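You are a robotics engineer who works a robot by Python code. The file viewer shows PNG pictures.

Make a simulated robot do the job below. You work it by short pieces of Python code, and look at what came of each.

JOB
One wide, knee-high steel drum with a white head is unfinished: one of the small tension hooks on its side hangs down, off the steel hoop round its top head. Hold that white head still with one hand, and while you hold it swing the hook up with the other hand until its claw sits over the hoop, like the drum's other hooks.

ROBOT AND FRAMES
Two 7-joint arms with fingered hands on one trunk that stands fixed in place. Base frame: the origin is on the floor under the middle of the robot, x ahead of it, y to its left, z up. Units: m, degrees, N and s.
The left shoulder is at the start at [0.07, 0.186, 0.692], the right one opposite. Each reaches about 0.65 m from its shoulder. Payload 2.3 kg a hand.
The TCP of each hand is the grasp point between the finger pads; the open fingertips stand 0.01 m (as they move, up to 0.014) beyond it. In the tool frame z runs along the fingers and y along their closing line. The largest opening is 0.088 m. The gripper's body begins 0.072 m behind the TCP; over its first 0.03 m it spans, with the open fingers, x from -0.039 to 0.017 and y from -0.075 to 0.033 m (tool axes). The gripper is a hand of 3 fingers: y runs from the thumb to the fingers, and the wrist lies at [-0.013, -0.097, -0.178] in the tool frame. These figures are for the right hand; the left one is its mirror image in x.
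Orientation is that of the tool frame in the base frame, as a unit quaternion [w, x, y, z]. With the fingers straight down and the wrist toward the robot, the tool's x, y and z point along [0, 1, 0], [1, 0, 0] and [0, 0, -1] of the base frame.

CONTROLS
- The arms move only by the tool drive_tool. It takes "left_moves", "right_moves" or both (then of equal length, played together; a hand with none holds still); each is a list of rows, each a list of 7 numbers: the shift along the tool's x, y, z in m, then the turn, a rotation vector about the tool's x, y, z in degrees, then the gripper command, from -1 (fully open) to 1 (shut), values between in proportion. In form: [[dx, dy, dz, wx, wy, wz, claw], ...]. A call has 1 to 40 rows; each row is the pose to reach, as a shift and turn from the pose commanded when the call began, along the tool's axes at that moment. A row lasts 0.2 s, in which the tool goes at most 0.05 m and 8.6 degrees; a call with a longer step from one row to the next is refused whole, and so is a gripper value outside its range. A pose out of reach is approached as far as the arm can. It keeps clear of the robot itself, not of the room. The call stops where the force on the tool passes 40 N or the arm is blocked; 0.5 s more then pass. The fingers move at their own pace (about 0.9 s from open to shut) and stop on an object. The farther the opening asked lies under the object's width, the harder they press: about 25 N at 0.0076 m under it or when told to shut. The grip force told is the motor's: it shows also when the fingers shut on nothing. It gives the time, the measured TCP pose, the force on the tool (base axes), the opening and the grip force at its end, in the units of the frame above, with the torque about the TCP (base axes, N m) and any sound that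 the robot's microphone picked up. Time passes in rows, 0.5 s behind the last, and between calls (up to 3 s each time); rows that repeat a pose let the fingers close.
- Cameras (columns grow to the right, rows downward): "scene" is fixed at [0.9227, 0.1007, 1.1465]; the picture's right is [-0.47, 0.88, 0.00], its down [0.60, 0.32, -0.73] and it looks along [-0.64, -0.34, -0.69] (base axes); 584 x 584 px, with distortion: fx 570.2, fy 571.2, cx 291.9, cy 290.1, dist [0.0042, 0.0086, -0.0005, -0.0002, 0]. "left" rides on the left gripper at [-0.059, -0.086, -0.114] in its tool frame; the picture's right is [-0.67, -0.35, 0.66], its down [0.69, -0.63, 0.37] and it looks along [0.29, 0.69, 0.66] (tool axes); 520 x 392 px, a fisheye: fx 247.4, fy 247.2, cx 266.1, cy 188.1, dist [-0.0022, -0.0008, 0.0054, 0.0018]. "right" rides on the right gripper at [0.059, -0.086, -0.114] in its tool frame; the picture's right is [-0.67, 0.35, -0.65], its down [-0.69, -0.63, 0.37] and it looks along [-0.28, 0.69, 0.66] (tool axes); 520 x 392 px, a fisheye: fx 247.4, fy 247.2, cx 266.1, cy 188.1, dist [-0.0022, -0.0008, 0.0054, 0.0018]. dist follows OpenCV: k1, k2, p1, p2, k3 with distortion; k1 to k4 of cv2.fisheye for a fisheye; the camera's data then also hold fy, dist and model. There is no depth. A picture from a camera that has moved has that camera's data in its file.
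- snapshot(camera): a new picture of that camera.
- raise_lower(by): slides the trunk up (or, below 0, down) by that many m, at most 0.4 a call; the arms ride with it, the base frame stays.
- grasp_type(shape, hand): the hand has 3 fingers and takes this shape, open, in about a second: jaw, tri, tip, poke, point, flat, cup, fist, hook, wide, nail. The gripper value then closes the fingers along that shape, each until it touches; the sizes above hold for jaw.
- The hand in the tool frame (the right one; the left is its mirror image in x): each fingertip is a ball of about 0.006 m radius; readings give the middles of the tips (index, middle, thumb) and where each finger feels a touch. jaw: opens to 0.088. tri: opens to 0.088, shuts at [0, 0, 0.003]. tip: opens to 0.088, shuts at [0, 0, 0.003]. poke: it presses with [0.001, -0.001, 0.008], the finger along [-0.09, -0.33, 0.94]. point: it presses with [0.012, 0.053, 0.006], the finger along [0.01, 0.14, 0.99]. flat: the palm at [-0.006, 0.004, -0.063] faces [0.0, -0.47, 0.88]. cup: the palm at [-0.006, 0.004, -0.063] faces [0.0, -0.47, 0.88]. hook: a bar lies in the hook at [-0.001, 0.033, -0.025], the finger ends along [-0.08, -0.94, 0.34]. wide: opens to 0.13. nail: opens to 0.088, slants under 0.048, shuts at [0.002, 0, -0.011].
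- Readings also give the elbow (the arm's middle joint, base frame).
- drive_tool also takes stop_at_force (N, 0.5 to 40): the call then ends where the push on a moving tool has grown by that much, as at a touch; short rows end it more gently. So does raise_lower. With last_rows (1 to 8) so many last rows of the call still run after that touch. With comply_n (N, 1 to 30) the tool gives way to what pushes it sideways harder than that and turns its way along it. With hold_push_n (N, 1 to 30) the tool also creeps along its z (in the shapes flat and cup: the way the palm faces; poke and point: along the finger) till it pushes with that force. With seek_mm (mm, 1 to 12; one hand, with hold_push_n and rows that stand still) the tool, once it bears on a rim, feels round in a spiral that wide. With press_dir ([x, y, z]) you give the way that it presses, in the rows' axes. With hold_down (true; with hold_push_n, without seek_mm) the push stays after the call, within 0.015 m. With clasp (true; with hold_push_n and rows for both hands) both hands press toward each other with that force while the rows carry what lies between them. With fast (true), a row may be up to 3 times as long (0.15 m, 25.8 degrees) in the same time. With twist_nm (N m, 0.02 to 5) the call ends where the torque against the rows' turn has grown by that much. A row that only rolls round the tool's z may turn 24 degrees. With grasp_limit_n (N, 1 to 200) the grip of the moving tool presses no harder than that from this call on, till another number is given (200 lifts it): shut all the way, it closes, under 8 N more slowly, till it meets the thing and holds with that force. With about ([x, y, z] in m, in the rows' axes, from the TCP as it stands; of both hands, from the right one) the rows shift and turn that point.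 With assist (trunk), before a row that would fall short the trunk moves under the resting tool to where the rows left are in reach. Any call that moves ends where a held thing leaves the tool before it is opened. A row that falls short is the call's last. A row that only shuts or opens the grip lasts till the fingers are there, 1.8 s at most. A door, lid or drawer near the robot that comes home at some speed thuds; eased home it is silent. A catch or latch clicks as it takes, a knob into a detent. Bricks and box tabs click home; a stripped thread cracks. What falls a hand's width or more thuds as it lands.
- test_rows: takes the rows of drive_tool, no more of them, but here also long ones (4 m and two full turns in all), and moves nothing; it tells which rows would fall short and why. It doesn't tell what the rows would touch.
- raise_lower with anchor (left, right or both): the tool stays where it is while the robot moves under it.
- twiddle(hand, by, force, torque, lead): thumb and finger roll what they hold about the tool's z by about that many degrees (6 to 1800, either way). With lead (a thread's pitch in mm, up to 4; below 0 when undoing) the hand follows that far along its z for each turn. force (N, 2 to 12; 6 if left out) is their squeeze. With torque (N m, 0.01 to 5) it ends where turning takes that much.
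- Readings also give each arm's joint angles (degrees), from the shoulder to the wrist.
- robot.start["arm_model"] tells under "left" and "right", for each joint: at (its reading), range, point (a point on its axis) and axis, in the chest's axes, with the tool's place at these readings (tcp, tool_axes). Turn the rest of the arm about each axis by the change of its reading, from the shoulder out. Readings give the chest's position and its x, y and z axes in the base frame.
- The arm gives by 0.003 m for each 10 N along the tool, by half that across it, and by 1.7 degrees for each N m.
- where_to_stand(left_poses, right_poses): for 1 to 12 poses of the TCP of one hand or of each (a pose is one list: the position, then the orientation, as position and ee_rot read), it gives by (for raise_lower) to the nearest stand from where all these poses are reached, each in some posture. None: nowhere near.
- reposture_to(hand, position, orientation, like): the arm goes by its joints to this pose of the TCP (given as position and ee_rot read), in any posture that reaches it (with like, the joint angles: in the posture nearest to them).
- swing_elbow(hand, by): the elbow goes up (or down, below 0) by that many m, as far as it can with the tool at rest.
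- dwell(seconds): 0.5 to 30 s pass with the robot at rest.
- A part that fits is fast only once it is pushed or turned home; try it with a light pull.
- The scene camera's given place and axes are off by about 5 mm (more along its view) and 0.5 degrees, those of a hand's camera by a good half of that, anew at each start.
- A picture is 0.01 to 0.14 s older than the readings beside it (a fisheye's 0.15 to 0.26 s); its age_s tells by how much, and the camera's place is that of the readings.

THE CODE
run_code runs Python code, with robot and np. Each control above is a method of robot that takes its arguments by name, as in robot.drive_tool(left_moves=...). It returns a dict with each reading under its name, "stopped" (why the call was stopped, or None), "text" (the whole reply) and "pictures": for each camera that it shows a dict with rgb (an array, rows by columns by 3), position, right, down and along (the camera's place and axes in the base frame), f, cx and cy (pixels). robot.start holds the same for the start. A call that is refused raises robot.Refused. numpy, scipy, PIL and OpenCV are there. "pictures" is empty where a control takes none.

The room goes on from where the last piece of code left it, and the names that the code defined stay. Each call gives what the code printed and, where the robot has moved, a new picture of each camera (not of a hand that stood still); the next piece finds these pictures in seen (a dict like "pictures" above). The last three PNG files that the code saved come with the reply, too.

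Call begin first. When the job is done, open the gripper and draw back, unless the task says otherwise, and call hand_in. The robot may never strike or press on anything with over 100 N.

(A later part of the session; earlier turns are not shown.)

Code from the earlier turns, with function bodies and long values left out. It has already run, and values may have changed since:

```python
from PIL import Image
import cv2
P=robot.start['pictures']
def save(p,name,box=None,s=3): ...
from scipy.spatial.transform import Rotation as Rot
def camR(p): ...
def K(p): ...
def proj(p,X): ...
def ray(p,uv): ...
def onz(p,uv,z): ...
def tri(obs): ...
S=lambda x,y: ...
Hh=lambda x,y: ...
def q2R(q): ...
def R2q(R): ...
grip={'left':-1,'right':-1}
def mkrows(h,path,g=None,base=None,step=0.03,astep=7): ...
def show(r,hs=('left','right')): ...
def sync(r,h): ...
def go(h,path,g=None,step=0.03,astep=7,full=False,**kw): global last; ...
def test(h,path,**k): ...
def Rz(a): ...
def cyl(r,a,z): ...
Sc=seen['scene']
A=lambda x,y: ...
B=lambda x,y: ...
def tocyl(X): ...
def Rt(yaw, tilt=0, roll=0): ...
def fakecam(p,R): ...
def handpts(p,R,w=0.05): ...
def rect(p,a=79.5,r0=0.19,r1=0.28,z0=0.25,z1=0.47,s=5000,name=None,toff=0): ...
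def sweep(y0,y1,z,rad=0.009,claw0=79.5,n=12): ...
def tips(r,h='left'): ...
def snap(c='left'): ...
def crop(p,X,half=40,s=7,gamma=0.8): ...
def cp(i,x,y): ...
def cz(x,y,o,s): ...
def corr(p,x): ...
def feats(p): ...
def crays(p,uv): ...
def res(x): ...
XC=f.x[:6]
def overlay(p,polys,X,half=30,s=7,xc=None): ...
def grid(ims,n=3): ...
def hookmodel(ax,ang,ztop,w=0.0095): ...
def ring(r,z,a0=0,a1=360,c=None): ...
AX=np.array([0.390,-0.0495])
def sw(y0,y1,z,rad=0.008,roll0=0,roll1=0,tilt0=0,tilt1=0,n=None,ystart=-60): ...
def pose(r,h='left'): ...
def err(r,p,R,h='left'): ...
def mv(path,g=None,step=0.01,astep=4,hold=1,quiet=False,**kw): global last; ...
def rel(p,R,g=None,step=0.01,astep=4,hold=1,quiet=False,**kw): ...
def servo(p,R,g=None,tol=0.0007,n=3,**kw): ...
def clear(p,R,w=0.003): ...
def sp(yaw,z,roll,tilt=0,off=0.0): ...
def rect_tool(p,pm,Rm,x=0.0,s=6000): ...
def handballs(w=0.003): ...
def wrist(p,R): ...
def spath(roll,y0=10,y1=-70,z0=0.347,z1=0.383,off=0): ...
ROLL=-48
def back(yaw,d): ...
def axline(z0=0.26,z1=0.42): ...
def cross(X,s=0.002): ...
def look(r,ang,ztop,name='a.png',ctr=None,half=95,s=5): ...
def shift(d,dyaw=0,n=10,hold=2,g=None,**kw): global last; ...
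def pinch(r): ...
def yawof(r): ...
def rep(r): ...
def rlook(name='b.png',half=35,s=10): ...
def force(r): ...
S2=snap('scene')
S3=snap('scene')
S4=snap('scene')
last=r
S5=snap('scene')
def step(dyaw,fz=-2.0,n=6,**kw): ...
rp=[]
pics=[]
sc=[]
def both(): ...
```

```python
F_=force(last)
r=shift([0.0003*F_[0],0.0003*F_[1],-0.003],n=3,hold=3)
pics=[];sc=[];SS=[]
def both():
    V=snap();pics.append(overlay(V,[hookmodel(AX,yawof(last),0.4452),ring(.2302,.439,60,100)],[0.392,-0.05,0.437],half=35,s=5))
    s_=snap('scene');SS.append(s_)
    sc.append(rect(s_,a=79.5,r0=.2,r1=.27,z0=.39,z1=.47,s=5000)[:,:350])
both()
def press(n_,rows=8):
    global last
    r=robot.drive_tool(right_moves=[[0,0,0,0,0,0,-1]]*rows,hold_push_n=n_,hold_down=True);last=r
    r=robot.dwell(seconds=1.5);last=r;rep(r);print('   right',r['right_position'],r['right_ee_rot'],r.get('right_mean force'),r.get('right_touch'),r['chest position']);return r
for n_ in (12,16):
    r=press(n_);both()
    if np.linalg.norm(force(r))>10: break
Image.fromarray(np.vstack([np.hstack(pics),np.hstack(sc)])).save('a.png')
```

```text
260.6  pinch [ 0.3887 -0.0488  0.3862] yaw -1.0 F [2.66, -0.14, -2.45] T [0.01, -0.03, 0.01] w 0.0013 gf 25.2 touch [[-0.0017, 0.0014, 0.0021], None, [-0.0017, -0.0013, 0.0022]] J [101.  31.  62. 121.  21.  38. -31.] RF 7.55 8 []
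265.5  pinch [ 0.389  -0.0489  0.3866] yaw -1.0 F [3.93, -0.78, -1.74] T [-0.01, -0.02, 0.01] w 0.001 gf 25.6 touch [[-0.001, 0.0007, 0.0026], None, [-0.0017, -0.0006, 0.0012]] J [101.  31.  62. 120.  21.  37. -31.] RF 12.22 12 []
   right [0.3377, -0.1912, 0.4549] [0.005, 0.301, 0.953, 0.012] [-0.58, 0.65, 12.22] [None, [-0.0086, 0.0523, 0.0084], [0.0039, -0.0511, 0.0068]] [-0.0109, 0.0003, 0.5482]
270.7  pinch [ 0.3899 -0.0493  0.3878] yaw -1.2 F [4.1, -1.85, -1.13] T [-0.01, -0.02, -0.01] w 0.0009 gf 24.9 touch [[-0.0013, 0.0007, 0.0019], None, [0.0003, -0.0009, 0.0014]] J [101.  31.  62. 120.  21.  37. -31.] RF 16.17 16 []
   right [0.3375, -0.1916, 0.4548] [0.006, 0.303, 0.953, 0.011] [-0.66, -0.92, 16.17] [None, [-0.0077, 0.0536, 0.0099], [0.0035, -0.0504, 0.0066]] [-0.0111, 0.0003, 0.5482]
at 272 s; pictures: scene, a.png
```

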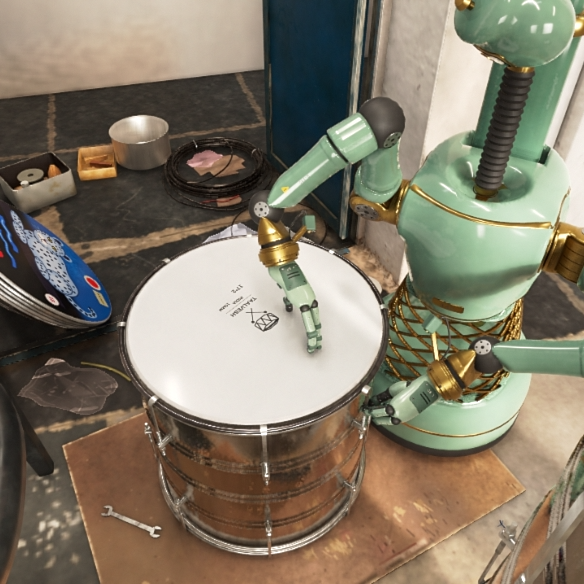

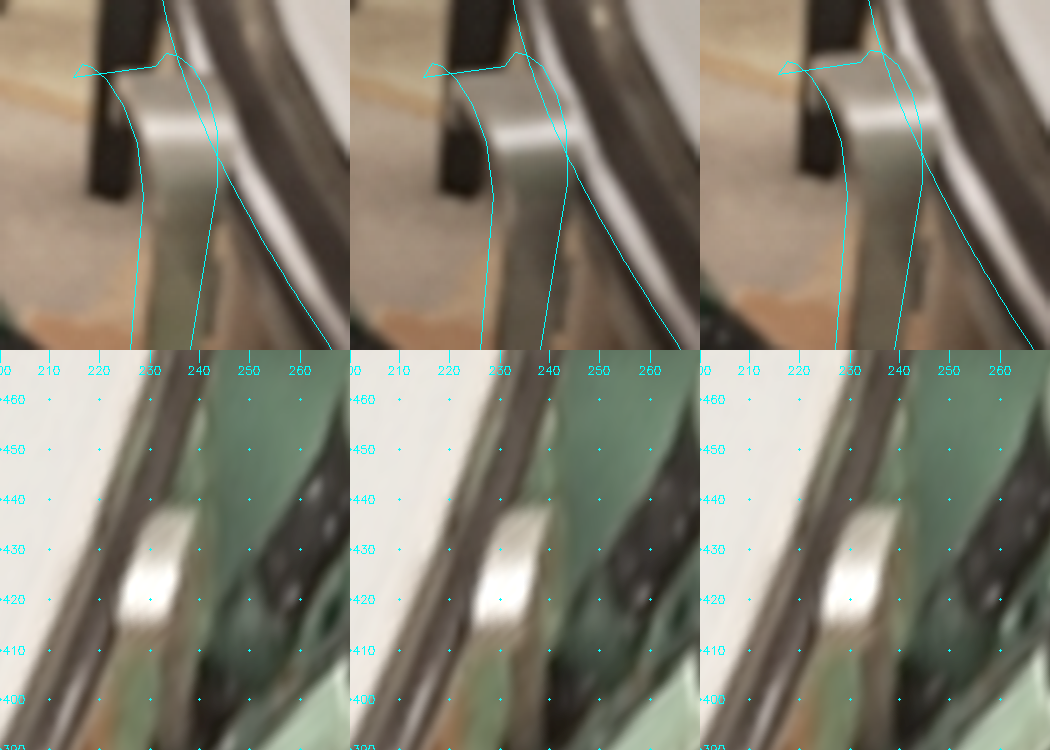

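```python
def gray(p): return cv2.cvtColor(np.array(p['rgb']).astype(np.uint8),cv2.COLOR_RGB2GRAY).astype(np.float32)
def avg(n=4): return np.mean([gray(snap('scene')) for _ in range(n)],0)
def shiftof(g0,g1,box):
    x0,y0,x1,y1=box;w=np.eye(2,3,dtype=np.float32);w[0,2]=x0;w[1,2]=y0
    try:
        cc,w=cv2.findTransformECC(g0[y0:y1,x0:x1].astype(np.float32),g1.astype(np.float32),w,cv2.MOTION_TRANSLATION,(3,100,1e-6),None,3)
        return round(float(w[0,2]-x0),2),round(float(w[1,2]-y0),2),round(cc,3)
    except Exception as e: return None
boxes={'logo':(246,305,282,335),'claw35':(250,418,276,442),'claw-11':(143,390,163,410),'hoop60':(315,395,340,420),'hoop70':(340,378,358,400),'claw-57':(114,314,132,334),'lug35':(256,455,276,486),'wrench':(98,500,165,542),'bottom':(255,535,285,558)}
g0=gray(P['scene']);g16=avg()
for k,b in boxes.items(): print(k,shiftof(g0,gray(SS[0]),b),shiftof(g0,g16,b))
```

```text
logo (0.31, 0.03, 0.955) (0.35, 0.03, 0.956)
claw35 (0.28, 0.05, 0.999) (0.34, 0.05, 0.999)
claw-11 (0.3, 0.1, 0.992) (0.38, 0.09, 0.99)
hoop60 (-0.44, 0.5, 0.998) (-0.26, 0.42, 0.998)
hoop70 (-0.43, 0.56, 0.998) (-0.51, 0.71, 0.997)
claw-57 (0.3, -0.0, 0.999) (0.36, 0.02, 0.999)
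lug35 (0.32, 0.16, 0.991) (0.45, 0.26, 0.987)
wrench (0.64, -0.5, 0.994) (0.64, -0.49, 0.994)
bottom (0.14, 0.04, 0.997) (0.21, 0.03, 0.997)
at 275 s; pictures: none, as the robot has not moved
```

```python
F_=force(last)
r=shift([0.0004*F_[0],0.0004*F_[1],0],n=2,hold=3)
r=press(24,rows=10)
g24=avg()
for k,b in boxes.items(): print(k,shiftof(g16,g24,b))
for y in(-30,-40,-50,-57): print(y,clear(*sp(y,0.388,ROLL)))
```

```text
278.0  pinch [ 0.3892 -0.0489  0.3886] yaw -1.1 F [0.94, 0.84, -0.24] T [-0.02, 0.02, -0.01] w 0.0013 gf 25.1 touch [[-0.0001, -0.0005, 0.0026], None, [-0.0002, -0.0015, 0.0019]] J [101.  31.  62. 120.  21.  37. -31.] RF 15.19 16 []
282.3  pinch [ 0.3891 -0.0488  0.3886] yaw -1.1 F [1.93, -0.02, -0.41] T [-0.03, -0.02, -0.02] w 0.0013 gf 25.0 touch [[-0.0006, 0.0012, 0.0017], None, [-0.0004, -0.0032, 0.002]] J [101.  31.  62. 120.  21.  37. -31.] RF 23.69 24 []
   right [0.3378, -0.1912, 0.4545] [0.006, 0.3, 0.954, 0.011] [-1.63, -0.54, 23.69] [None, [-0.008, 0.0527, 0.0092], [0.0042, -0.0508, 0.0067]] [-0.0125, 0.0007, 0.5482]
logo (-0.0, 0.01, 1.0)
claw35 (-0.03, 0.01, 1.0)
claw-11 (-0.01, 0.08, 0.997)
hoop60 (-0.19, 0.11, 1.0)
hoop70 (-0.2, 0.13, 0.999)
claw-57 (-0.01, 0.0, 1.0)
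lug35 (-0.07, -0.08, 0.996)
wrench (0.0, -0.0, 1.0)
bottom (-0.06, 0.01, 0.999)
-30 [10. 11. 12. 28. 29. 15. 24. 31. 36. 83. 85.]
-40 [ 8.  8.  8. 24. 25. 16. 25. 32. 31. 83. 91.]
-50 [ 6.  5.  3. 19. 21. 18. 26. 31. 24. 82. 96.]
-57 [ 4.  3. -0. 14. 17. 18. 26. 30. 18. 79. 98.]
at 284 s; pictures: scene
```

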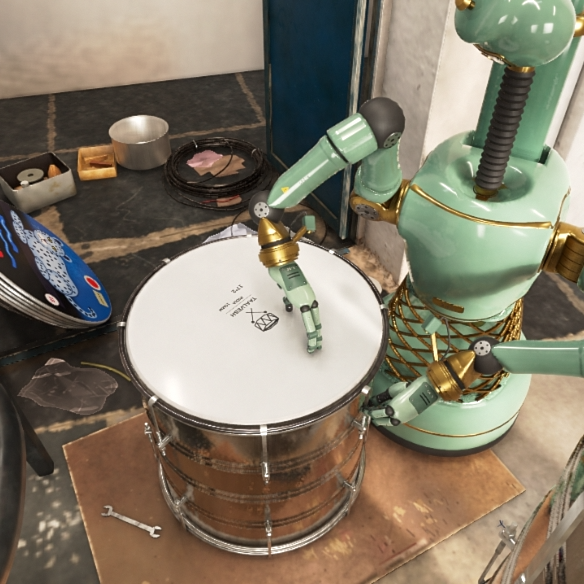

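```python
r=press(10,rows=8)
def avgpic(c,n=6):
    ps=[snap(c) for _ in range(n)];p=dict(ps[-1]);p['rgb']=np.mean([np.array(q['rgb']).astype(float) for q in ps],0).astype(np.uint8);return p
S6=avgpic('scene')
Image.fromarray(np.hstack([rect(Sc,a=79.5,r0=.205,r1=.26,z0=.25,z1=.46,s=5000),rect(S4,a=79.5,r0=.205,r1=.26,z0=.25,z1=.46,s=5000),rect(S6,a=79.5,r0=.205,r1=.26,z0=.25,z1=.46,s=5000),rect(corr(avgpic('left',3),XC),a=80.4,r0=.205,r1=.26,z0=.25,z1=.46,s=5000)])).save('a.png')
save(S6,'b.png',(335,370,395,450),12)
```

```text
289.5  pinch [ 0.3891 -0.0489  0.3885] yaw -1.2 F [0.79, 0.47, -0.67] T [0.01, 0.02, -0.01] w 0.0014 gf 24.6 touch [[-0.0009, 0.0006, 0.0017], None, [-0.0013, -0.0023, 0.0014]] J [101.  31.  62. 120.  21.  37. -31.] RF 10.28 10 []
   right [0.3376, -0.1916, 0.4547] [0.005, 0.301, 0.953, 0.012] [0.12, -0.36, 10.28] [None, [-0.0082, 0.0528, 0.0087], [0.0043, -0.0501, 0.0056]] [-0.0131, -0.0004, 0.5494]
at 295 s; pictures: scene, a.png, b.png
```

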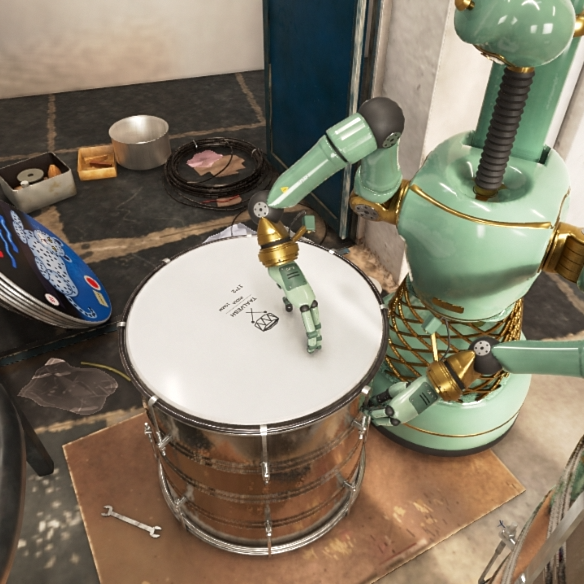

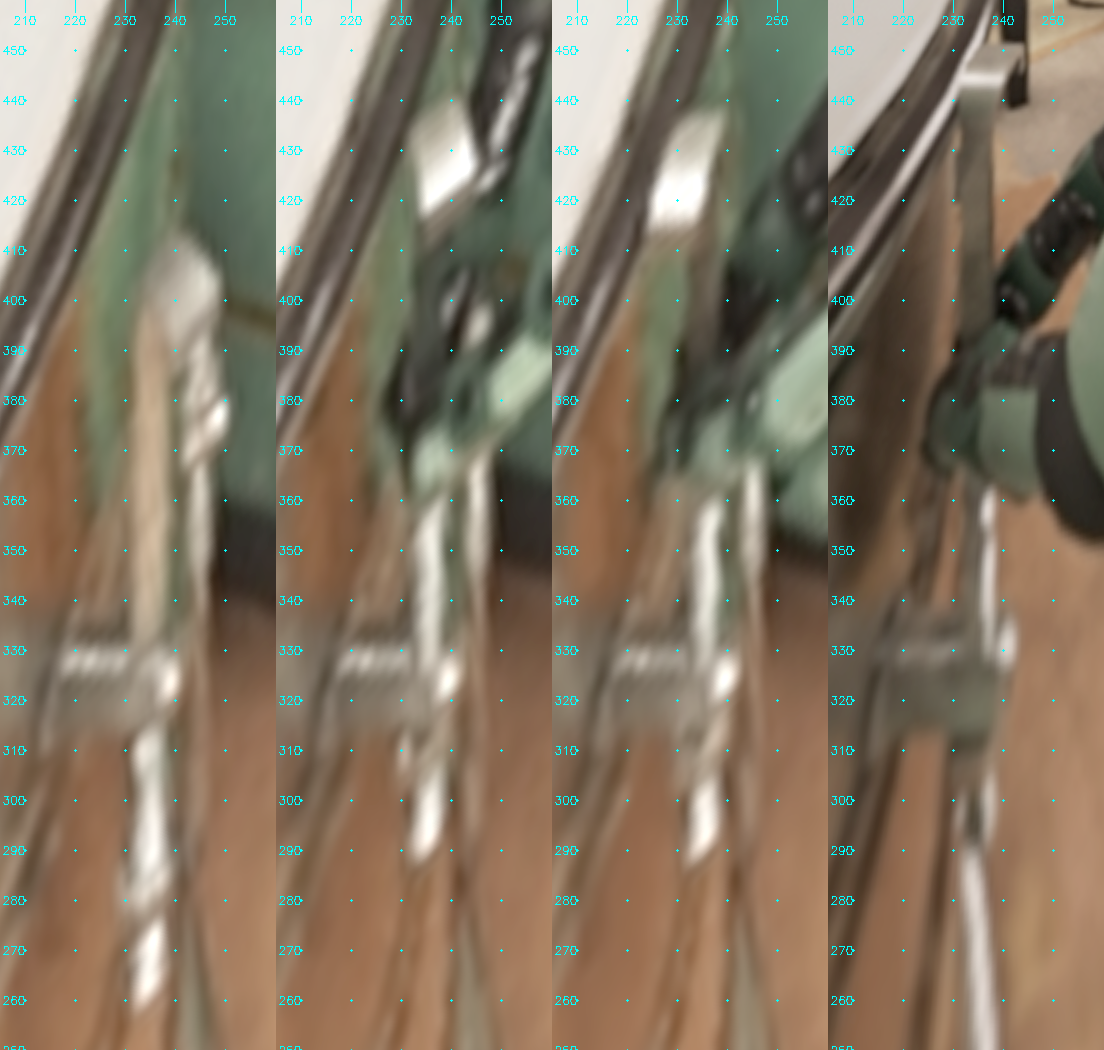

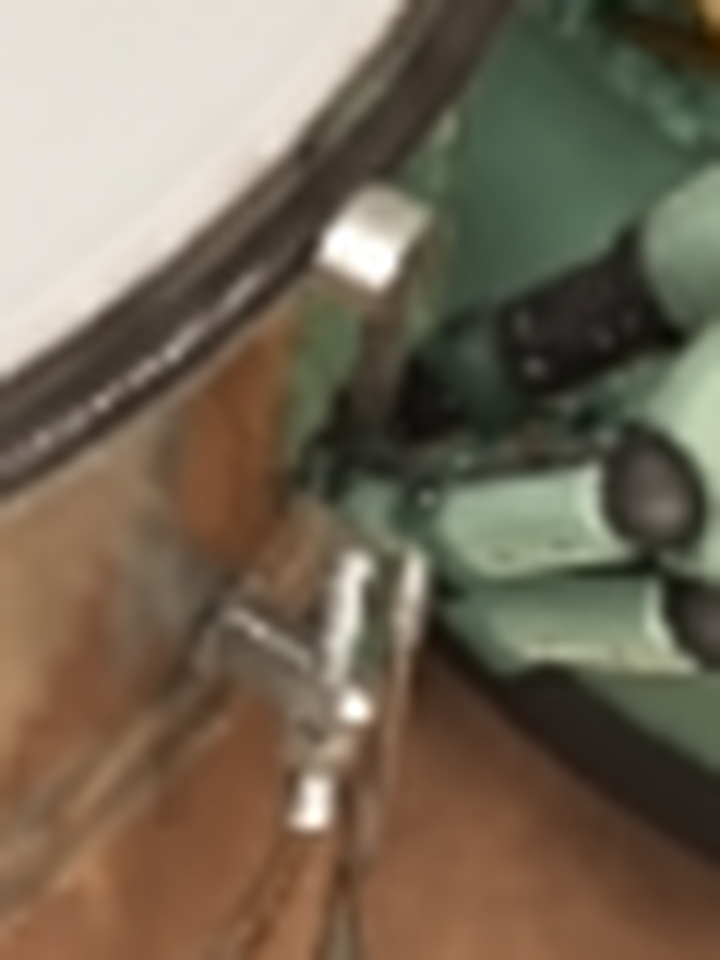

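```python
pics=[];sc=[]
def both():
    V=snap();pics.append(overlay(V,[hookmodel(AX,yawof(last),0.4452)],[0.392,-0.05,0.437],half=33,s=4))
    sc.append(crop(snap('scene'),[0.392,-0.052,0.436],11,12,1.0)[0])
r=shift([0,0,0.001],dyaw=-9,n=5,hold=3,stop_at_force=9)
for i in range(5):
    r=step(-6,fz=-3,n=4);both()
    if r['stopped']: break
Image.fromarray(np.vstack([np.hstack(pics),np.hstack(sc)])).save('a.png')
```

```text
298.5  pinch [ 0.3895 -0.0497  0.3887] yaw -10.1 F [-0.67, 0.93, -3.97] T [0.03, 0.0, 0.0] w 0.0015 gf 25.4 touch [[-0.002, -0.0002, 0.0022], None, [0.0, -0.0023, 0.0021]] J [105.  31.  58. 114.  24.  21. -37.] RF 10.08 10 []
300.7  pinch [ 0.3897 -0.0494  0.3886] yaw -15.8 F [0.33, -1.24, -3.5] T [-0.02, 0.01, 0.06] w 0.0015 gf 25.1 touch [[-0.0025, -0.0005, 0.0018], None, [-0.0003, -0.0014, 0.0019]] J [107.  30.  54. 110.  24.  11. -40.] RF 10.84 10 []
303.3  pinch [ 0.3895 -0.0494  0.3884] yaw -22.1 F [2.44, 0.02, -2.61] T [-0.01, 0.03, 0.04] w 0.0021 gf 25.3 touch [[-0.0021, 0.0004, 0.0013], None, [-0.0013, -0.002, 0.0017]] J [108.  28.  51. 104.  24.   0. -41.] RF 10.28 10 []
305.9  pinch [ 0.3911 -0.049   0.3871] yaw -28.2 F [-0.95, 0.99, -0.32] T [-0.01, -0.01, 0.03] w 0.0022 gf 25.1 touch [[-0.0021, 0.0004, 0.0013], None, [-0.0012, -0.0013, 0.002]] J [109.  25.  48.  98.  23. -10. -42.] RF 9.87 10 []
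308.6  pinch [ 0.391  -0.049   0.3876] yaw -33.9 F [1.15, -1.01, -3.21] T [0.03, -0.04, 0.03] w 0.0022 gf 25.2 touch [[-0.0014, -0.0003, 0.0017], None, [-0.0013, -0.0016, 0.0014]] J [109.  22.  46.  91.  22. -20. -41.] RF 10.39 10 []
311.1  pinch [ 0.391  -0.0495  0.3877] yaw -40.0 F [-2.59, 0.85, -2.47] T [-0.03, -0.01, 0.1] w 0.0022 gf 24.8 touch [[-0.0033, -0.0005, 0.002], None, [-0.0007, -0.003, 0.0006]] J [108.  19.  45.  83.  20. -30. -41.] RF 10.12 10 []
at 312 s; pictures: scene, left, a.png
```

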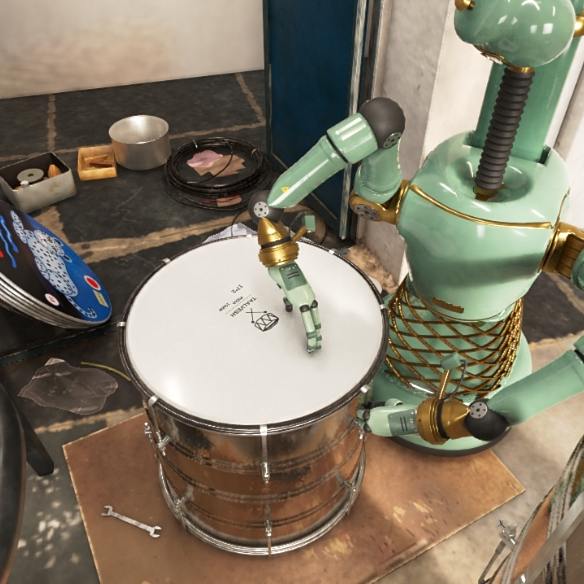

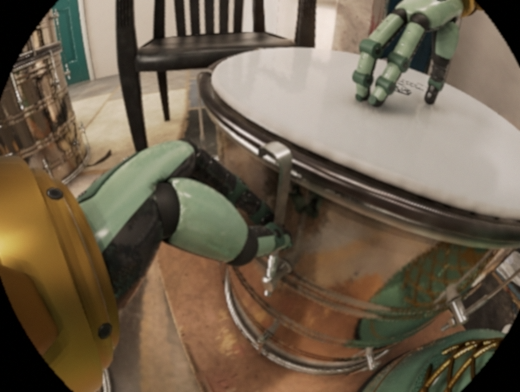

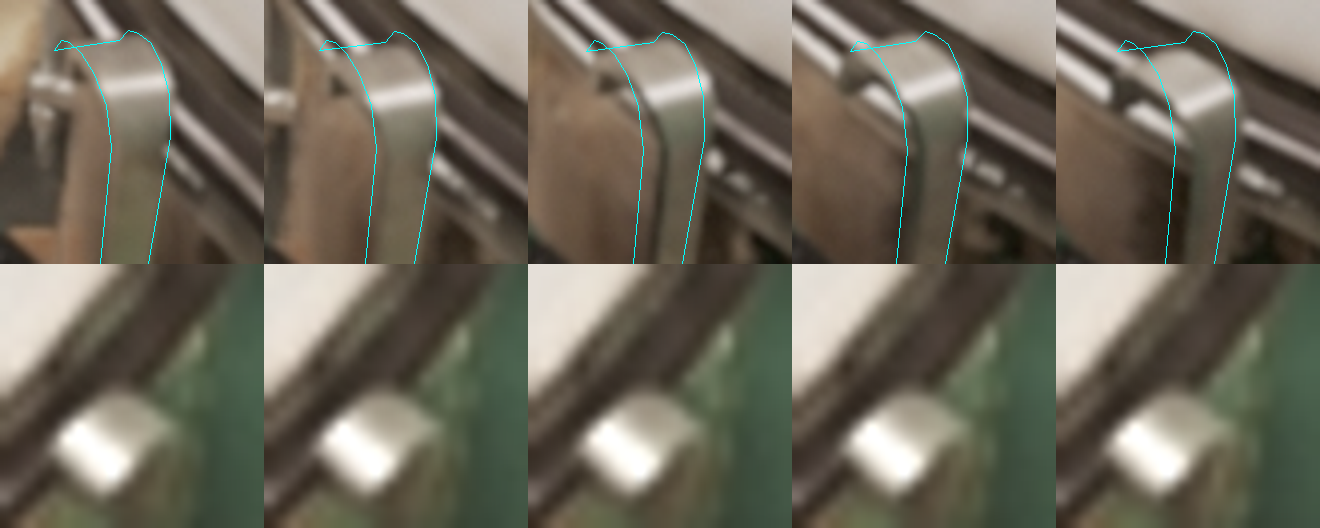

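```python
S7=avgpic('scene',4);V15=snap()
for i in range(3): r=step(10,fz=-2)
from scipy.ndimage import map_coordinates
def rodend(p):
    g=gray(p);zz=np.arange(0.25,0.345,0.0001);out=[]
    prof=np.mean([map_coordinates(g,proj(p,[cyl(r_,79.5,z) for z in zz]).T[::-1],order=3) for r_ in(0.234,0.235,0.236)],0)
    bg=np.median(prof[:40]) if prof[:40].max()<170 else 115
    i=np.argmax(prof>185);
    pl=np.mean([map_coordinates(g,proj(p,[cyl(r_,79.5,z) for z in zz]).T[::-1],order=3) for r_ in(0.220,0.223,0.226)],0)
    m=(zz>0.322)&(zz<0.334);w=np.maximum(pl[m]-pl[m].mean(),0)
    return round(zz[i],4),round((zz[m]*w).sum()/w.sum(),4)
for n,p_ in [('start',P['scene']),('Sc',Sc),('S2 y20 catch',S2),('S3 y38',S3),('S4 y38',S4),('S5 y30',S5),('y-1',SS[0]),('y-1',SS[1]),('y-1',SS[2]),('S6',S6),('S7 blocked',S7),('now',avgpic('scene',4))]: print(n,rodend(p_))
Image.fromarray(np.hstack([overlay(V15,[hookmodel(AX,a,0.4452),ring(.2257,.4435,60,100)],[0.395,-0.051,0.439],half=28,s=8) for a in(-3,-10,-17)])).save('a.png')
```

```text
318.4  pinch [ 0.3908 -0.0489  0.3888] yaw -30.3 F [-0.43, -1.25, 0.26] T [0.02, 0.08, 0.06] w 0.001 gf 25.4 touch [[-0.0018, 0.0011, 0.0029], None, [0.0009, -0.0026, 0.0012]] J [109.  24.  47.  95.  23. -14. -41.] RF 10.09 10 []
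320.6  pinch [ 0.3898 -0.0489  0.3888] yaw -20.1 F [-1.4, -1.43, -1.1] T [0.01, 0.05, 0.05] w 0.0008 gf 25.2 touch [[-0.0015, 0.001, 0.0018], None, [0.0012, -0.0019, 0.0022]] J [108.  28.  52. 106.  24.   3. -40.] RF 10.47 10 []
322.9  pinch [ 0.3901 -0.0497  0.3895] yaw -10.3 F [-1.15, 0.89, -2.78] T [0.03, 0.07, 0.04] w 0.0008 gf 24.7 touch [[-0.0005, 0.0009, 0.0019], None, [0.002, -0.0005, 0.0021]] J [104.  32.  59. 114.  26.  22. -40.] RF 10.13 10 []
start (np.float64(0.261), np.float64(0.328))
Sc (np.float64(0.2609), np.float64(0.328))
S2 y20 catch (np.float64(0.2821), np.float64(0.3282))
S3 y38 (np.float64(0.2903), np.float64(0.328))
S4 y38 (np.float64(0.2903), np.float64(0.3281))
S5 y30 (np.float64(0.2906), np.float64(0.3281))
y-1 (np.float64(0.2904), np.float64(0.3281))
y-1 (np.float64(0.2907), np.float64(0.3281))
y-1 (np.float64(0.2906), np.float64(0.3281))
S6 (np.float64(0.2902), np.float64(0.3281))
S7 blocked (np.float64(0.2903), np.float64(0.3282))
now (np.float64(0.2903), np.float64(0.328))
at 325 s; pictures: scene, left, a.png
```

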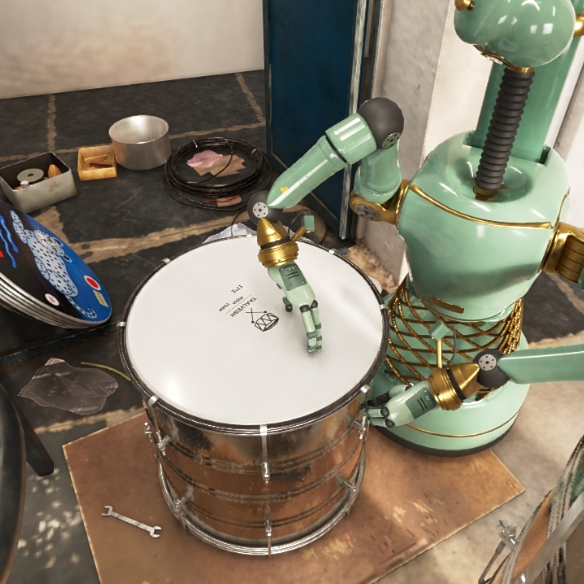

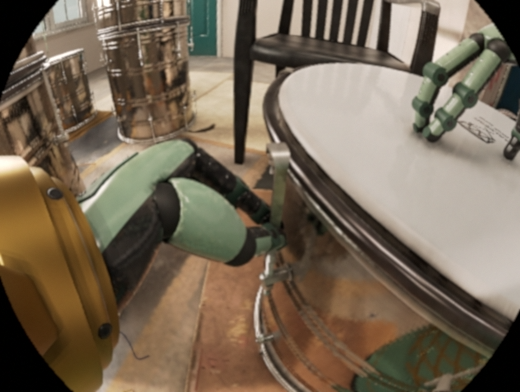

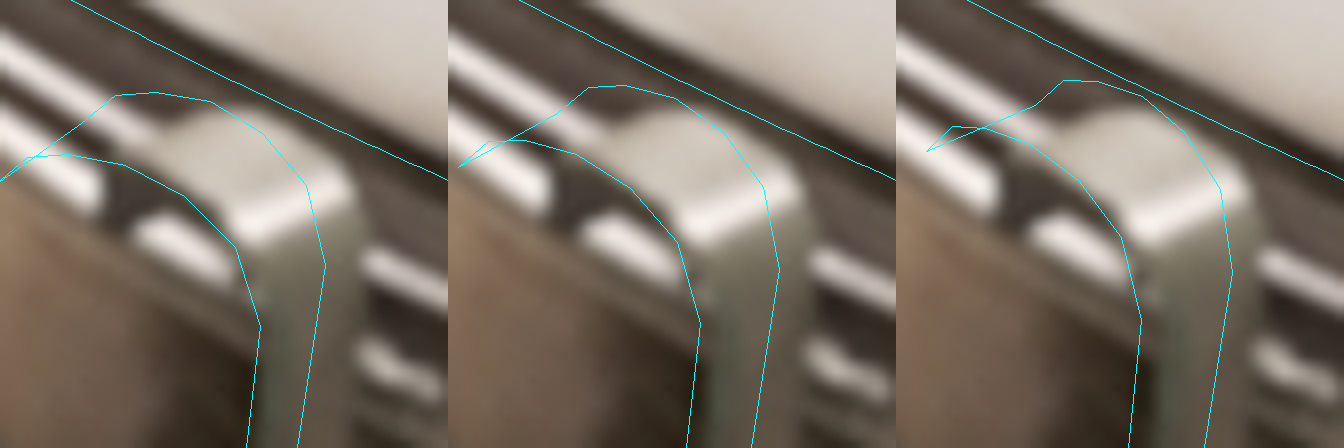

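```python
for roll in(-48,-58,-68):
    for yaw,z in[(45,.378),(52,.378),(58,.378),(52,.389),(52,.345)]:
        p_,R_=sp(yaw,z,roll);print(roll,yaw,z,clear(p_,R_),wrist(p_,R_))
    sync(last,'left')
    path=[sp(y,0.385,ROLL+(roll-ROLL)*min(1,(y+10)/40)) for y in range(-5,66,5)]
    print(robot.test_rows(left_moves=mkrows('left',path,astep=8.5,step=.05))['text'].split('\n')[0][:220])
```

```text
-48 45 0.378 [18. 28. 34. 47. 26.  6.  6.  3. 14.  4. 31.] [ 0.2201 -0.0168  0.4895]
-48 52 0.378 [19. 29. 34. 46. 24.  5.  4. -2.  4. -8. 31.] [ 0.2174 -0.0378  0.4895]
-48 58 0.378 [ 19.  29.  33.  44.  21.   3.   2.  -6.  -5. -19.  31.] [ 0.2172 -0.0559  0.4895]
-48 52 0.389 [19. 27. 29. 40. 17.  5.  0. -6.  6. -3. 42.] [ 0.2174 -0.0378  0.5005]
-48 52 0.345 [ 19.  29.  41.  49.  29.   5.   4.   9.   9. -11.  -2.] [ 0.2174 -0.0378  0.4565]
every row is in reach
-58 45 0.378 [18. 29. 38. 51. 33.  6.  7. 11. 22. 13. 23.] [ 0.208  -0.0047  0.4629]
-58 52 0.378 [19. 29. 38. 50. 30.  5.  5.  6. 12. -1. 21.] [ 0.2039 -0.0272  0.4629]
-58 58 0.378 [ 19.  29.  37.  48.  27.   4.   3.   1.   2. -13.  21.] [ 0.2026 -0.0468  0.4629]
-58 52 0.389 [19. 28. 32. 43. 22.  5.  5.  0. 12. -0. 32.] [ 0.2039 -0.0272  0.4739]
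-58 52 0.345 [ 19.  29.  43.  50.  31.   5.   5.  12.  24.   4. -12.] [ 0.2039 -0.0272  0.4299]
every row is in reach
-68 45 0.378 [18. 29. 42. 51. 36.  6.  8. 19. 30. 21. 14.] [0.1993 0.004  0.4338]
-68 52 0.378 [19. 30. 41. 50. 32.  5.  5. 14. 20.  7. 11.] [ 0.1942 -0.0196  0.4338]
-68 58 0.378 [19. 30. 40. 48. 28.  4.  3.  9. 11. -5.  8.] [ 0.1921 -0.0402  0.4338]
-68 52 0.389 [19. 30. 35. 47. 28.  5.  5.  7. 17.  6. 21.] [ 0.1942 -0.0196  0.4448]
-68 52 0.345 [ 19.  30.  44.  50.  32.   5.   5.  14.  32.  21. -21.] [ 0.1942 -0.0196  0.4008]
every row is in reach
at 327 s; pictures: scene
```

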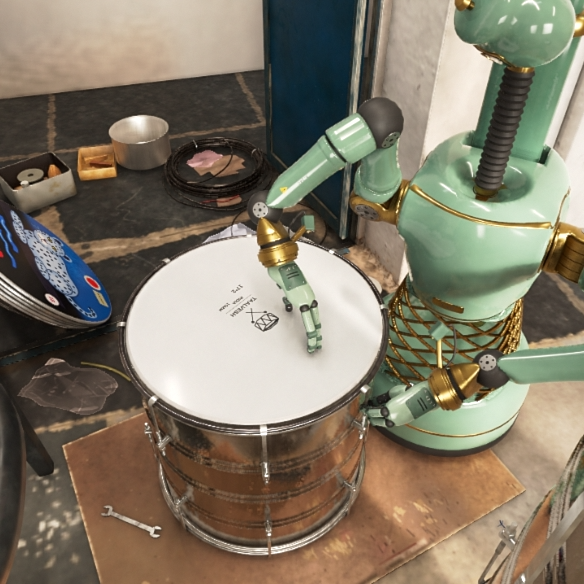

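```python
for i in range(3):
    F_=force(last)
    r=shift([0.0002*F_[0],0.0002*F_[1],-0.002],n=3,hold=3,stop_at_force=7);print('   ',rodend(snap('scene')))
    if r['stopped']: break
```

```text
330.7  pinch [ 0.3898 -0.0484  0.3885] yaw -10.3 F [-1.09, 1.22, -0.55] T [0.02, 0.0, 0.03] w 0.0009 gf 25.0 touch [[-0.0017, 0.0013, 0.0017], None, [-0.0017, -0.0008, 0.0022]] J [103.  32.  59. 114.  25.  22. -40.] RF 10.28 10 []
    (np.float64(0.2903), np.float64(0.3279))
332.8  pinch [ 0.3901 -0.0483  0.3865] yaw -10.3 F [0.33, 0.55, 0.06] T [-0.01, -0.02, -0.01] w 0.0009 gf 24.6 touch [[-0.0011, 0.0007, 0.0017], None, [-0.0008, -0.0008, 0.0024]] J [103.  32.  59. 114.  25.  22. -40.] RF 9.54 10 []
    (np.float64(0.289), np.float64(0.328))
334.9  pinch [ 0.3899 -0.0487  0.3846] yaw -10.4 F [0.99, 0.72, 4.84] T [0.01, 0.0, -0.03] w 0.0009 gf 25.5 touch [[-0.0019, 0.0009, 0.0017], None, [-0.0014, -0.001, 0.002]] J [102.  32.  59. 114.  24.  22. -40.] RF 9.41 10 []
    (np.float64(0.2884), np.float64(0.328))
at 336 s; pictures: scene, left
```

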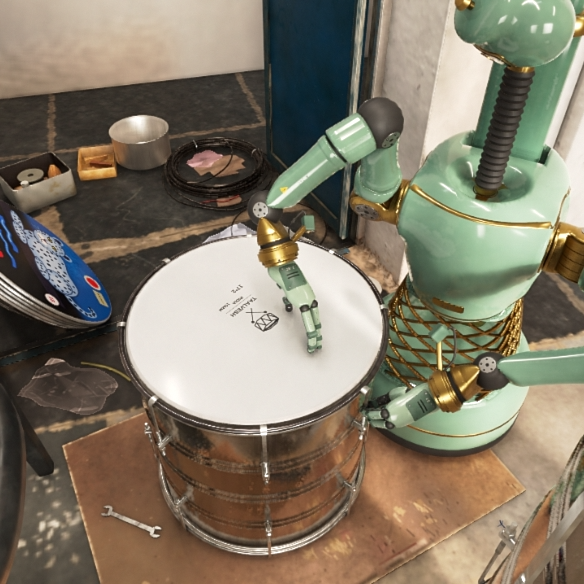

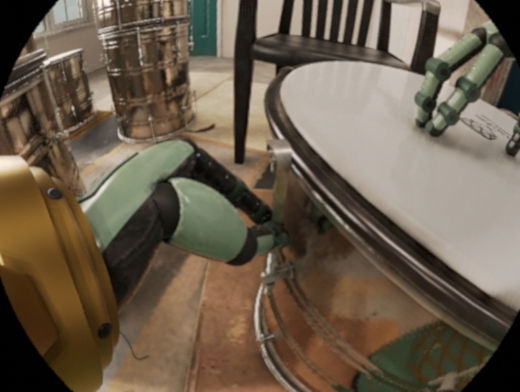

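```python
def rollby(droll,n=6,hold=3,**kw):
    global last
    pm,Rm=pose(last);piv=np.array([0,0,0.0025]);rows=[]
    for i in range(1,n+1):
        Q=Rot.from_euler('y',droll*i/n,degrees=True).as_matrix()
        rows.append([*map(float,piv-Q@piv),0,float(droll*i/n),0,float(grip['left'])])
    rows+=[rows[-1]]*hold
    r=robot.drive_tool(left_moves=rows,**kw);last=r;rep(r);return r
def rollof(r): return -np.degrees(np.arccos(-pose(r)[1][2,2]))
print(np.round(Rot.from_matrix(Rt(0,0,-48).T@Rt(0,0,-58)).as_rotvec(degrees=True),1))
r=shift([0,0,0.003],n=3,hold=2,grasp_limit_n=15)
r=step(10,fz=-1);r=step(10,fz=-1)
for i in range(2):
    r=rollby(-9,stop_at_force=9);print(rollof(r),rodend(snap('scene')))
    r=step(0,fz=-1,n=2)
```

```text
[  0. -10.   0.]
338.7  pinch [ 0.3902 -0.0497  0.3865] yaw -10.4 F [0.35, 1.86, -0.21] T [-0.03, 0.03, -0.03] w 0.0018 gf 15.1 touch [[-0.0018, 0.0003, 0.0014], None, [-0.0001, -0.0028, 0.0016]] J [103.  32.  59. 114.  25.  22. -40.] RF 9.71 10 []
341.1  pinch [ 0.3901 -0.0485  0.3865] yaw -0.1 F [0.61, -0.67, -0.23] T [-0.01, 0.02, 0.0] w 0.0031 gf 14.6 touch [[-0.0007, 0.0014, 0.002], None, [-0.0004, -0.0011, 0.0022]] J [ 99.  32.  64. 121.  22.  39. -32.] RF 9.41 10 []
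343.4  pinch [ 0.3893 -0.0473  0.388 ] yaw 9.8 F [0.43, -2.41, -0.34] T [0.02, 0.03, 0.03] w 0.0025 gf 14.8 touch [[-0.0017, 0.0013, 0.0025], None, [-0.0013, -0.0012, 0.0018]] J [ 98.  28.  66. 125.  21.  56. -24.] RF 9.79 10 []
345.6  pinch [ 0.3895 -0.0473  0.3878] yaw 9.9 F [1.86, -3.18, -0.39] T [-0.01, -0.02, -0.01] w 0.0022 gf 14.8 touch [[-0.0005, 0.0013, 0.0023], None, [-0.0016, -0.001, 0.0026]] J [ 90.  32.  67. 126.   6.  53. -17.] RF 10.08 10 []
-56.71906850438128 (np.float64(0.2891), np.float64(0.3281))
347.6  pinch [ 0.3896 -0.0481  0.3884] yaw 9.8 F [0.01, 0.2, -0.36] T [0.01, 0.03, -0.01] w 0.0022 gf 14.9 touch [[-0.0012, 0.0009, 0.0027], None, [0.0004, -0.0004, 0.0016]] J [ 90.  32.  67. 125.   7.  53. -17.] RF 10.22 10 []
349.7  pinch [ 0.3907 -0.0477  0.3894] yaw 9.7 F [-2.26, -0.55, -0.18] T [0.05, 0.05, 0.0] w 0.002 gf 14.9 touch [[-0.0021, 0.0009, 0.0025], None, [0.0, -0.0025, 0.0025]] J [ 81.  36.  71. 124.  -8.  49. -11.] RF 10.16 10 []
-65.57243144293498 (np.float64(0.2901), np.float64(0.328))
351.8  pinch [ 0.3905 -0.0477  0.3892] yaw 9.7 F [-0.27, 0.19, -0.6] T [0.02, 0.0, 0.03] w 0.002 gf 14.7 touch [[-0.002, 0.0011, 0.0017], None, [-0.0011, -0.0011, 0.0029]] J [ 81.  36.  71. 124.  -8.  49. -11.] RF 10.94 10 []
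at 352 s; pictures: scene, left
```

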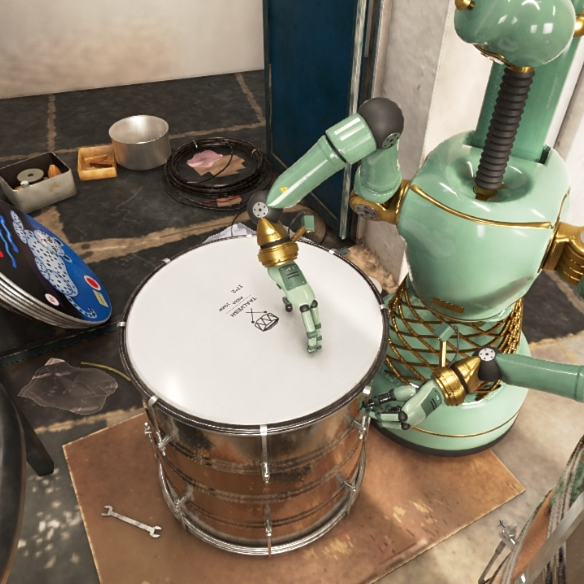

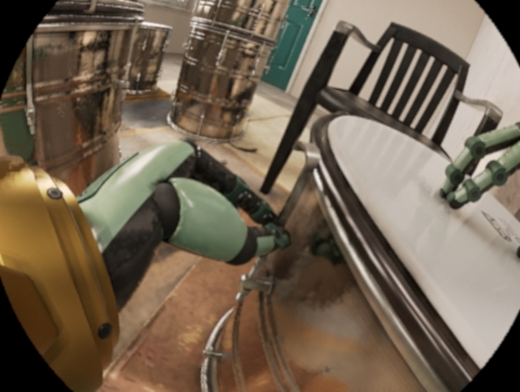

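```python
for d in (10,10,8,6,6):
    r=step(d,fz=-2.5);print('    ',rodend(snap('scene')),clear(*pose(r)).min(),r['left_elbow'])
    if r['stopped'] or np.linalg.norm(force(r))>7: break
```

```text
356.0  pinch [ 0.3898 -0.0493  0.388 ] yaw 20.0 F [1.42, 1.06, -0.99] T [0.01, 0.03, -0.02] w 0.002 gf 14.6 touch [[-0.0025, 0.0013, 0.0017], None, [-0.0001, -0.0004, 0.0021]] J [ 77.  30.  72. 128.  -7.  68.  -9.] RF 11.11 10 []
     (np.float64(0.2904), np.float64(0.3281)) 8.0 [0.2701, 0.2821, 0.4929]
358.8  pinch [ 0.3899 -0.0493  0.388 ] yaw 29.6 F [0.7, 0.79, -1.12] T [0.01, 0.04, 0.03] w 0.002 gf 14.7 touch [[-0.0023, 0.0009, 0.0019], None, [-0.0006, -0.0008, 0.0022]] J [ 74.  23.  74. 128.  -6.  85.  -8.] RF 10.21 10 []
     (np.float64(0.2905), np.float64(0.3281)) 7.0 [0.2808, 0.255, 0.4776]
361.9  pinch [ 0.3903 -0.0491  0.3882] yaw 37.8 F [-0.16, -0.58, -0.19] T [0.02, 0.02, -0.03] w 0.0016 gf 14.8 touch [[-0.0013, 0.0009, 0.0023], None, [-0.0015, -0.0013, 0.0017]] J [ 72.  16.  76. 126.  -4.  98.  -7.] RF 9.66 10 []
     (np.float64(0.2901), np.float64(0.3281)) 7.0 [0.2799, 0.2285, 0.4708]
364.6  pinch [ 0.3897 -0.0484  0.389 ] yaw 44.0 F [1.62, 1.11, -3.67] T [0.0, 0.01, -0.02] w 0.0015 gf 14.6 touch [[-0.0007, 0.001, 0.0017], None, [0.0001, -0.001, 0.002]] J [ 70.  10.  77. 123.  -4. 106.  -6.] RF 10.79 10 []
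     (np.float64(0.2904), np.float64(0.3281)) 7.0 [0.2839, 0.202, 0.4589]
367.3  pinch [ 0.3913 -0.0486  0.3888] yaw 49.8 F [-0.4, -0.66, -0.81] T [0.04, 0.0, -0.02] w 0.0009 gf 15.1 touch [[-0.0008, 0.0004, 0.0021], None, [-0.001, -0.0016, 0.0029]] J [ 58.   7.  87. 119. -13. 112. -17.] RF 9.43 10 []
     (np.float64(0.2903), np.float64(0.3281)) 6.0 [0.2661, 0.1913, 0.42]
at 368 s; pictures: scene, left
```

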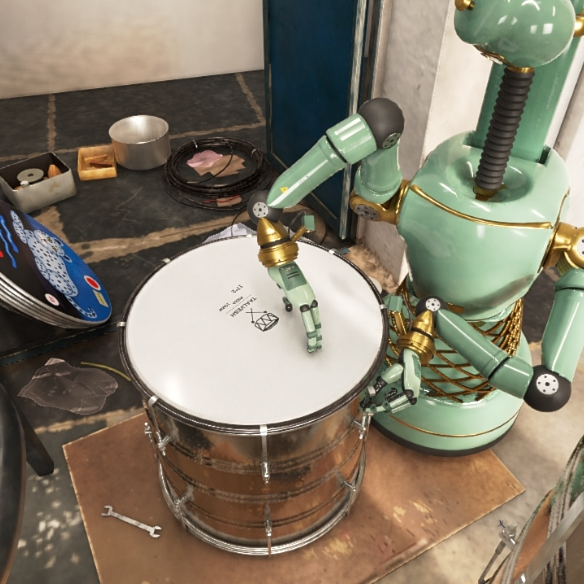

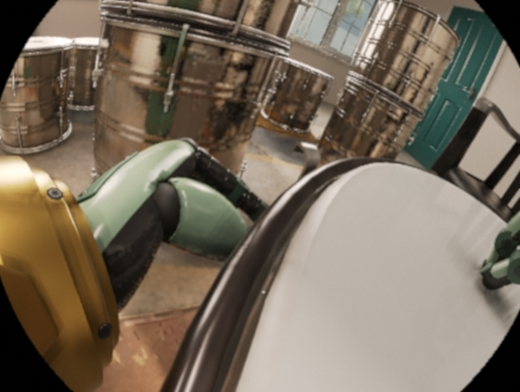

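```python
r=shift([0,0,0],n=1,hold=3,grasp_limit_n=200)
for i in range(3):
    F_=force(last)
    r=shift([0.00015*F_[0],0.00015*F_[1],0.0025],n=2,hold=2);print('    ',rodend(snap('scene')),clear(*pose(r)).min())
    if r['stopped'] or force(r)[2]<-9: break
```

```text
370.9  pinch [ 0.3914 -0.0486  0.3887] yaw 49.8 F [-0.4, -1.02, -0.5] T [0.0, 0.02, -0.03] w 0.001 gf 25.0 touch [[-0.0022, 0.0007, 0.0019], None, [-0.0022, -0.0022, 0.002]] J [ 58.   7.  87. 119. -13. 112. -17.] RF 10.3 10 []
372.0  pinch [ 0.3895 -0.0495  0.3903] yaw 49.8 F [-0.45, -0.76, -6.42] T [0.0, 0.09, 0.01] w 0.0009 gf 25.7 touch [[-0.0015, 0.0019, 0.0016], None, [0.0009, -0.0016, 0.0019]] J [ 57.   7.  88. 119. -13. 112. -18.] RF 10.24 10 []
     (np.float64(0.2902), np.float64(0.328)) 5.0
373.8  pinch [ 0.3919 -0.0502  0.3926] yaw 49.8 F [-1.14, -1.72, -8.73] T [-0.01, 0.0, -0.03] w 0.0009 gf 25.6 touch [[-0.0011, 0.0008, 0.0024], None, [0.0008, -0.0017, 0.0023]] J [ 58.   7.  88. 119. -13. 112. -18.] RF 9.16 10 []
     (np.float64(0.2901), np.float64(0.328)) 4.0
375.6  pinch [ 0.3908 -0.0493  0.3948] yaw 49.8 F [-2.1, -0.63, -8.83] T [0.0, 0.04, -0.01] w 0.0009 gf 24.6 touch [[-0.0017, 0.0009, 0.0021], None, [0.0002, -0.0016, 0.0012]] J [ 56.   7.  89. 120. -14. 112. -20.] RF 10.2 10 []
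     (np.float64(0.2901), np.float64(0.328)) 3.0
at 376 s; pictures: scene, left
```

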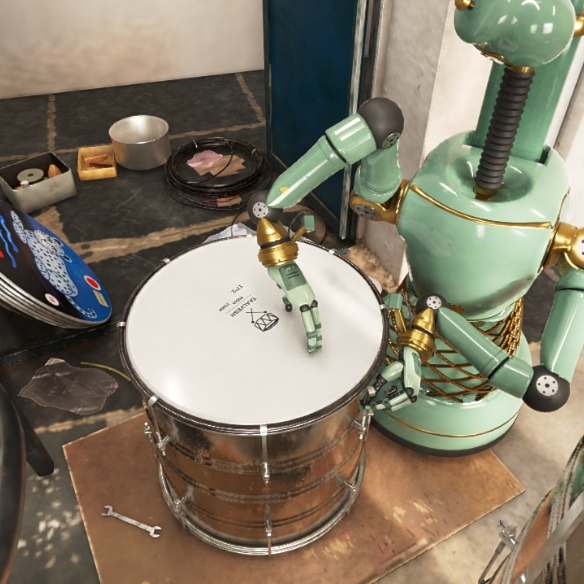

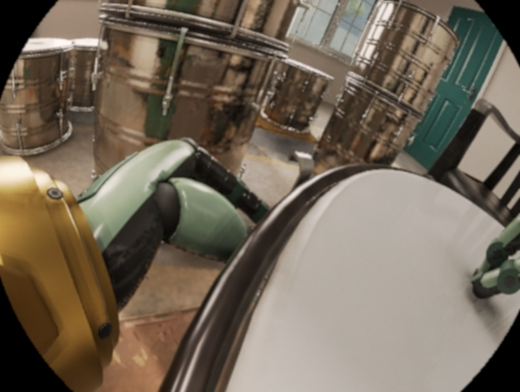

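```python
r=shift([0,0,-0.003],n=3,hold=2,grasp_limit_n=15)
for d in (-8,-12,-12,-12,-10,-8,-6):
    r=step(d,fz=-1.5)
    if r['stopped'] or np.linalg.norm(force(r))>7: break
print(rodend(snap('scene')))
```

```text
379.6  pinch [ 0.3899 -0.0494  0.394 ] yaw 49.9 F [-1.45, 1.77, -3.67] T [-0.01, -0.02, 0.0] w 0.0013 gf 15.6 touch [[-0.0005, 0.0013, 0.0025], None, [-0.0021, -0.0006, 0.0024]] J [ 56.   7.  89. 120. -14. 112. -20.] RF 9.91 10 []
382.0  pinch [ 0.3896 -0.0485  0.3934] yaw 41.8 F [1.14, 1.15, 0.08] T [-0.03, -0.02, 0.03] w 0.0012 gf 14.9 touch [[-0.0007, 0.0012, 0.0021], None, [-0.0027, -0.0009, 0.0024]] J [ 58.  14.  88. 124. -12. 102. -21.] RF 10.73 10 []
384.2  pinch [ 0.3906 -0.0499  0.3936] yaw 30.1 F [0.19, 0.21, -0.58] T [-0.01, 0.0, 0.0] w 0.0003 gf 15.2 touch [[-0.0013, 0.0012, 0.0015], None, [-0.0004, -0.0006, 0.003]] J [ 61.  24.  89. 128.  -8.  85. -23.] RF 10.2 10 []
386.4  pinch [ 0.3902 -0.0485  0.3947] yaw 17.8 F [1.57, -0.84, -0.43] T [0.03, 0.04, 0.01] w 0.0 gf 15.1 touch [[-0.0008, 0.001, 0.0024], None, [-0.0004, -0.0021, 0.0026]] J [ 65.  34.  88. 128.  -4.  64. -25.] RF 10.17 10 []
389.0  pinch [ 0.3896 -0.0486  0.3941] yaw 5.9 F [-0.01, -1.18, -0.42] T [-0.01, 0.03, 0.01] w 0.0 gf 15.0 touch [[-0.0012, 0.0007, 0.0015], None, [-0.0002, -0.0007, 0.0028]] J [ 70.  40.  86. 123.   1.  41. -28.] RF 10.27 10 []
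391.2  pinch [ 0.39   -0.0491  0.3949] yaw -4.2 F [1.75, -0.3, -0.33] T [0.0, -0.04, 0.02] w 0.0004 gf 15.4 touch [[-0.0017, 0.0008, 0.002], None, [-0.0006, -0.0007, 0.0032]] J [ 76.  42.  81. 117.   7.  23. -33.] RF 10.52 10 []
393.4  pinch [ 0.3902 -0.0491  0.3951] yaw -12.1 F [-0.46, -0.48, -0.69] T [0.01, 0.04, 0.02] w 0.0005 gf 15.2 touch [[-0.0008, 0.0, 0.0022], None, [0.0001, -0.0017, 0.003]] J [ 81.  41.  76. 109.  10.   8. -35.] RF 9.72 10 []
395.6  pinch [ 0.391  -0.0504  0.3938] yaw -18.1 F [-2.41, 2.11, -1.03] T [0.05, 0.02, -0.03] w 0.0006 gf 14.7 touch [[-0.0019, -0.0003, 0.0024], None, [0.0005, -0.0013, 0.003]] J [ 86.  38.  70. 103.  12.  -3. -35.] RF 9.88 10 []
(np.float64(0.2902), np.float64(0.328))
at 396 s; pictures: scene, left
```

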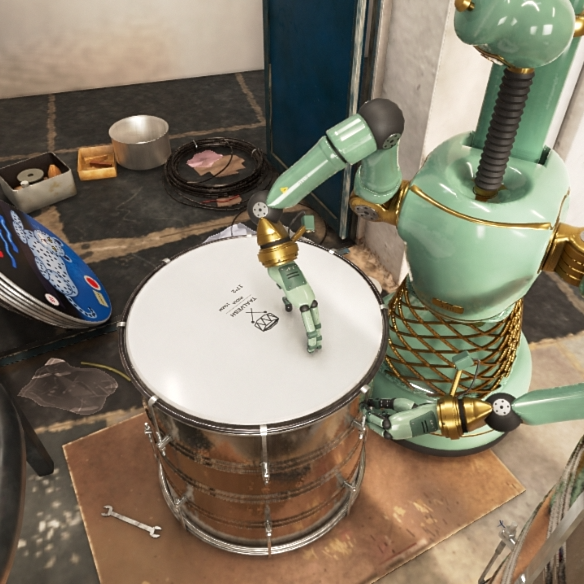

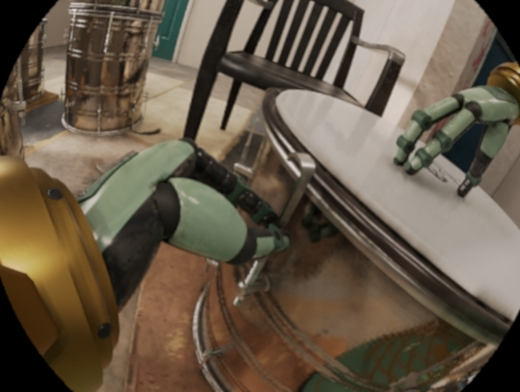

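```python
F_=force(last)
r=shift([0.0004*F_[0],0.0004*F_[1],-0.001],n=2,hold=2)
r=shift([0,0,0],n=1,hold=6,g=0.55)
print(rodend(snap('scene')))
r=shift(back(-18,0.03),n=8,hold=2,stop_at_force=5)
print(rodend(snap('scene')))
V=snap();Image.fromarray(crop(V,[0.395,-0.051,0.42],70,7)[0]).save('a.png')
```

```text
399.1  pinch [ 0.3905 -0.05    0.3932] yaw -18.1 F [0.07, -0.7, -0.05] T [-0.03, 0.02, -0.01] w 0.0014 gf 14.9 touch [[-0.001, 0.0004, 0.0018], None, [-0.0009, -0.001, 0.0022]] J [ 86.  39.  70. 103.  12.  -3. -36.] RF 9.78 10 []
401.7  pinch [ 0.3901 -0.0495  0.393 ] yaw -18.1 F [0.1, -0.13, -0.12] T [0.02, 0.01, -0.02] w 0.0177 gf 0.0 touch None J [ 86.  39.  70. 103.  12.  -3. -36.] RF 9.58 10 []
(np.float64(0.2895), np.float64(0.328))
404.6  pinch [ 0.3994 -0.0192  0.3948] yaw -18.1 F [0.15, 0.17, 0.09] T [-0.02, -0.02, -0.01] w 0.0177 gf 0.1 touch None J [ 88.  43.  68. 101.  11. -10. -35.] RF 10.58 10 []
(np.float64(0.2895), np.float64(0.328))
at 406 s; pictures: scene, left, a.png
```

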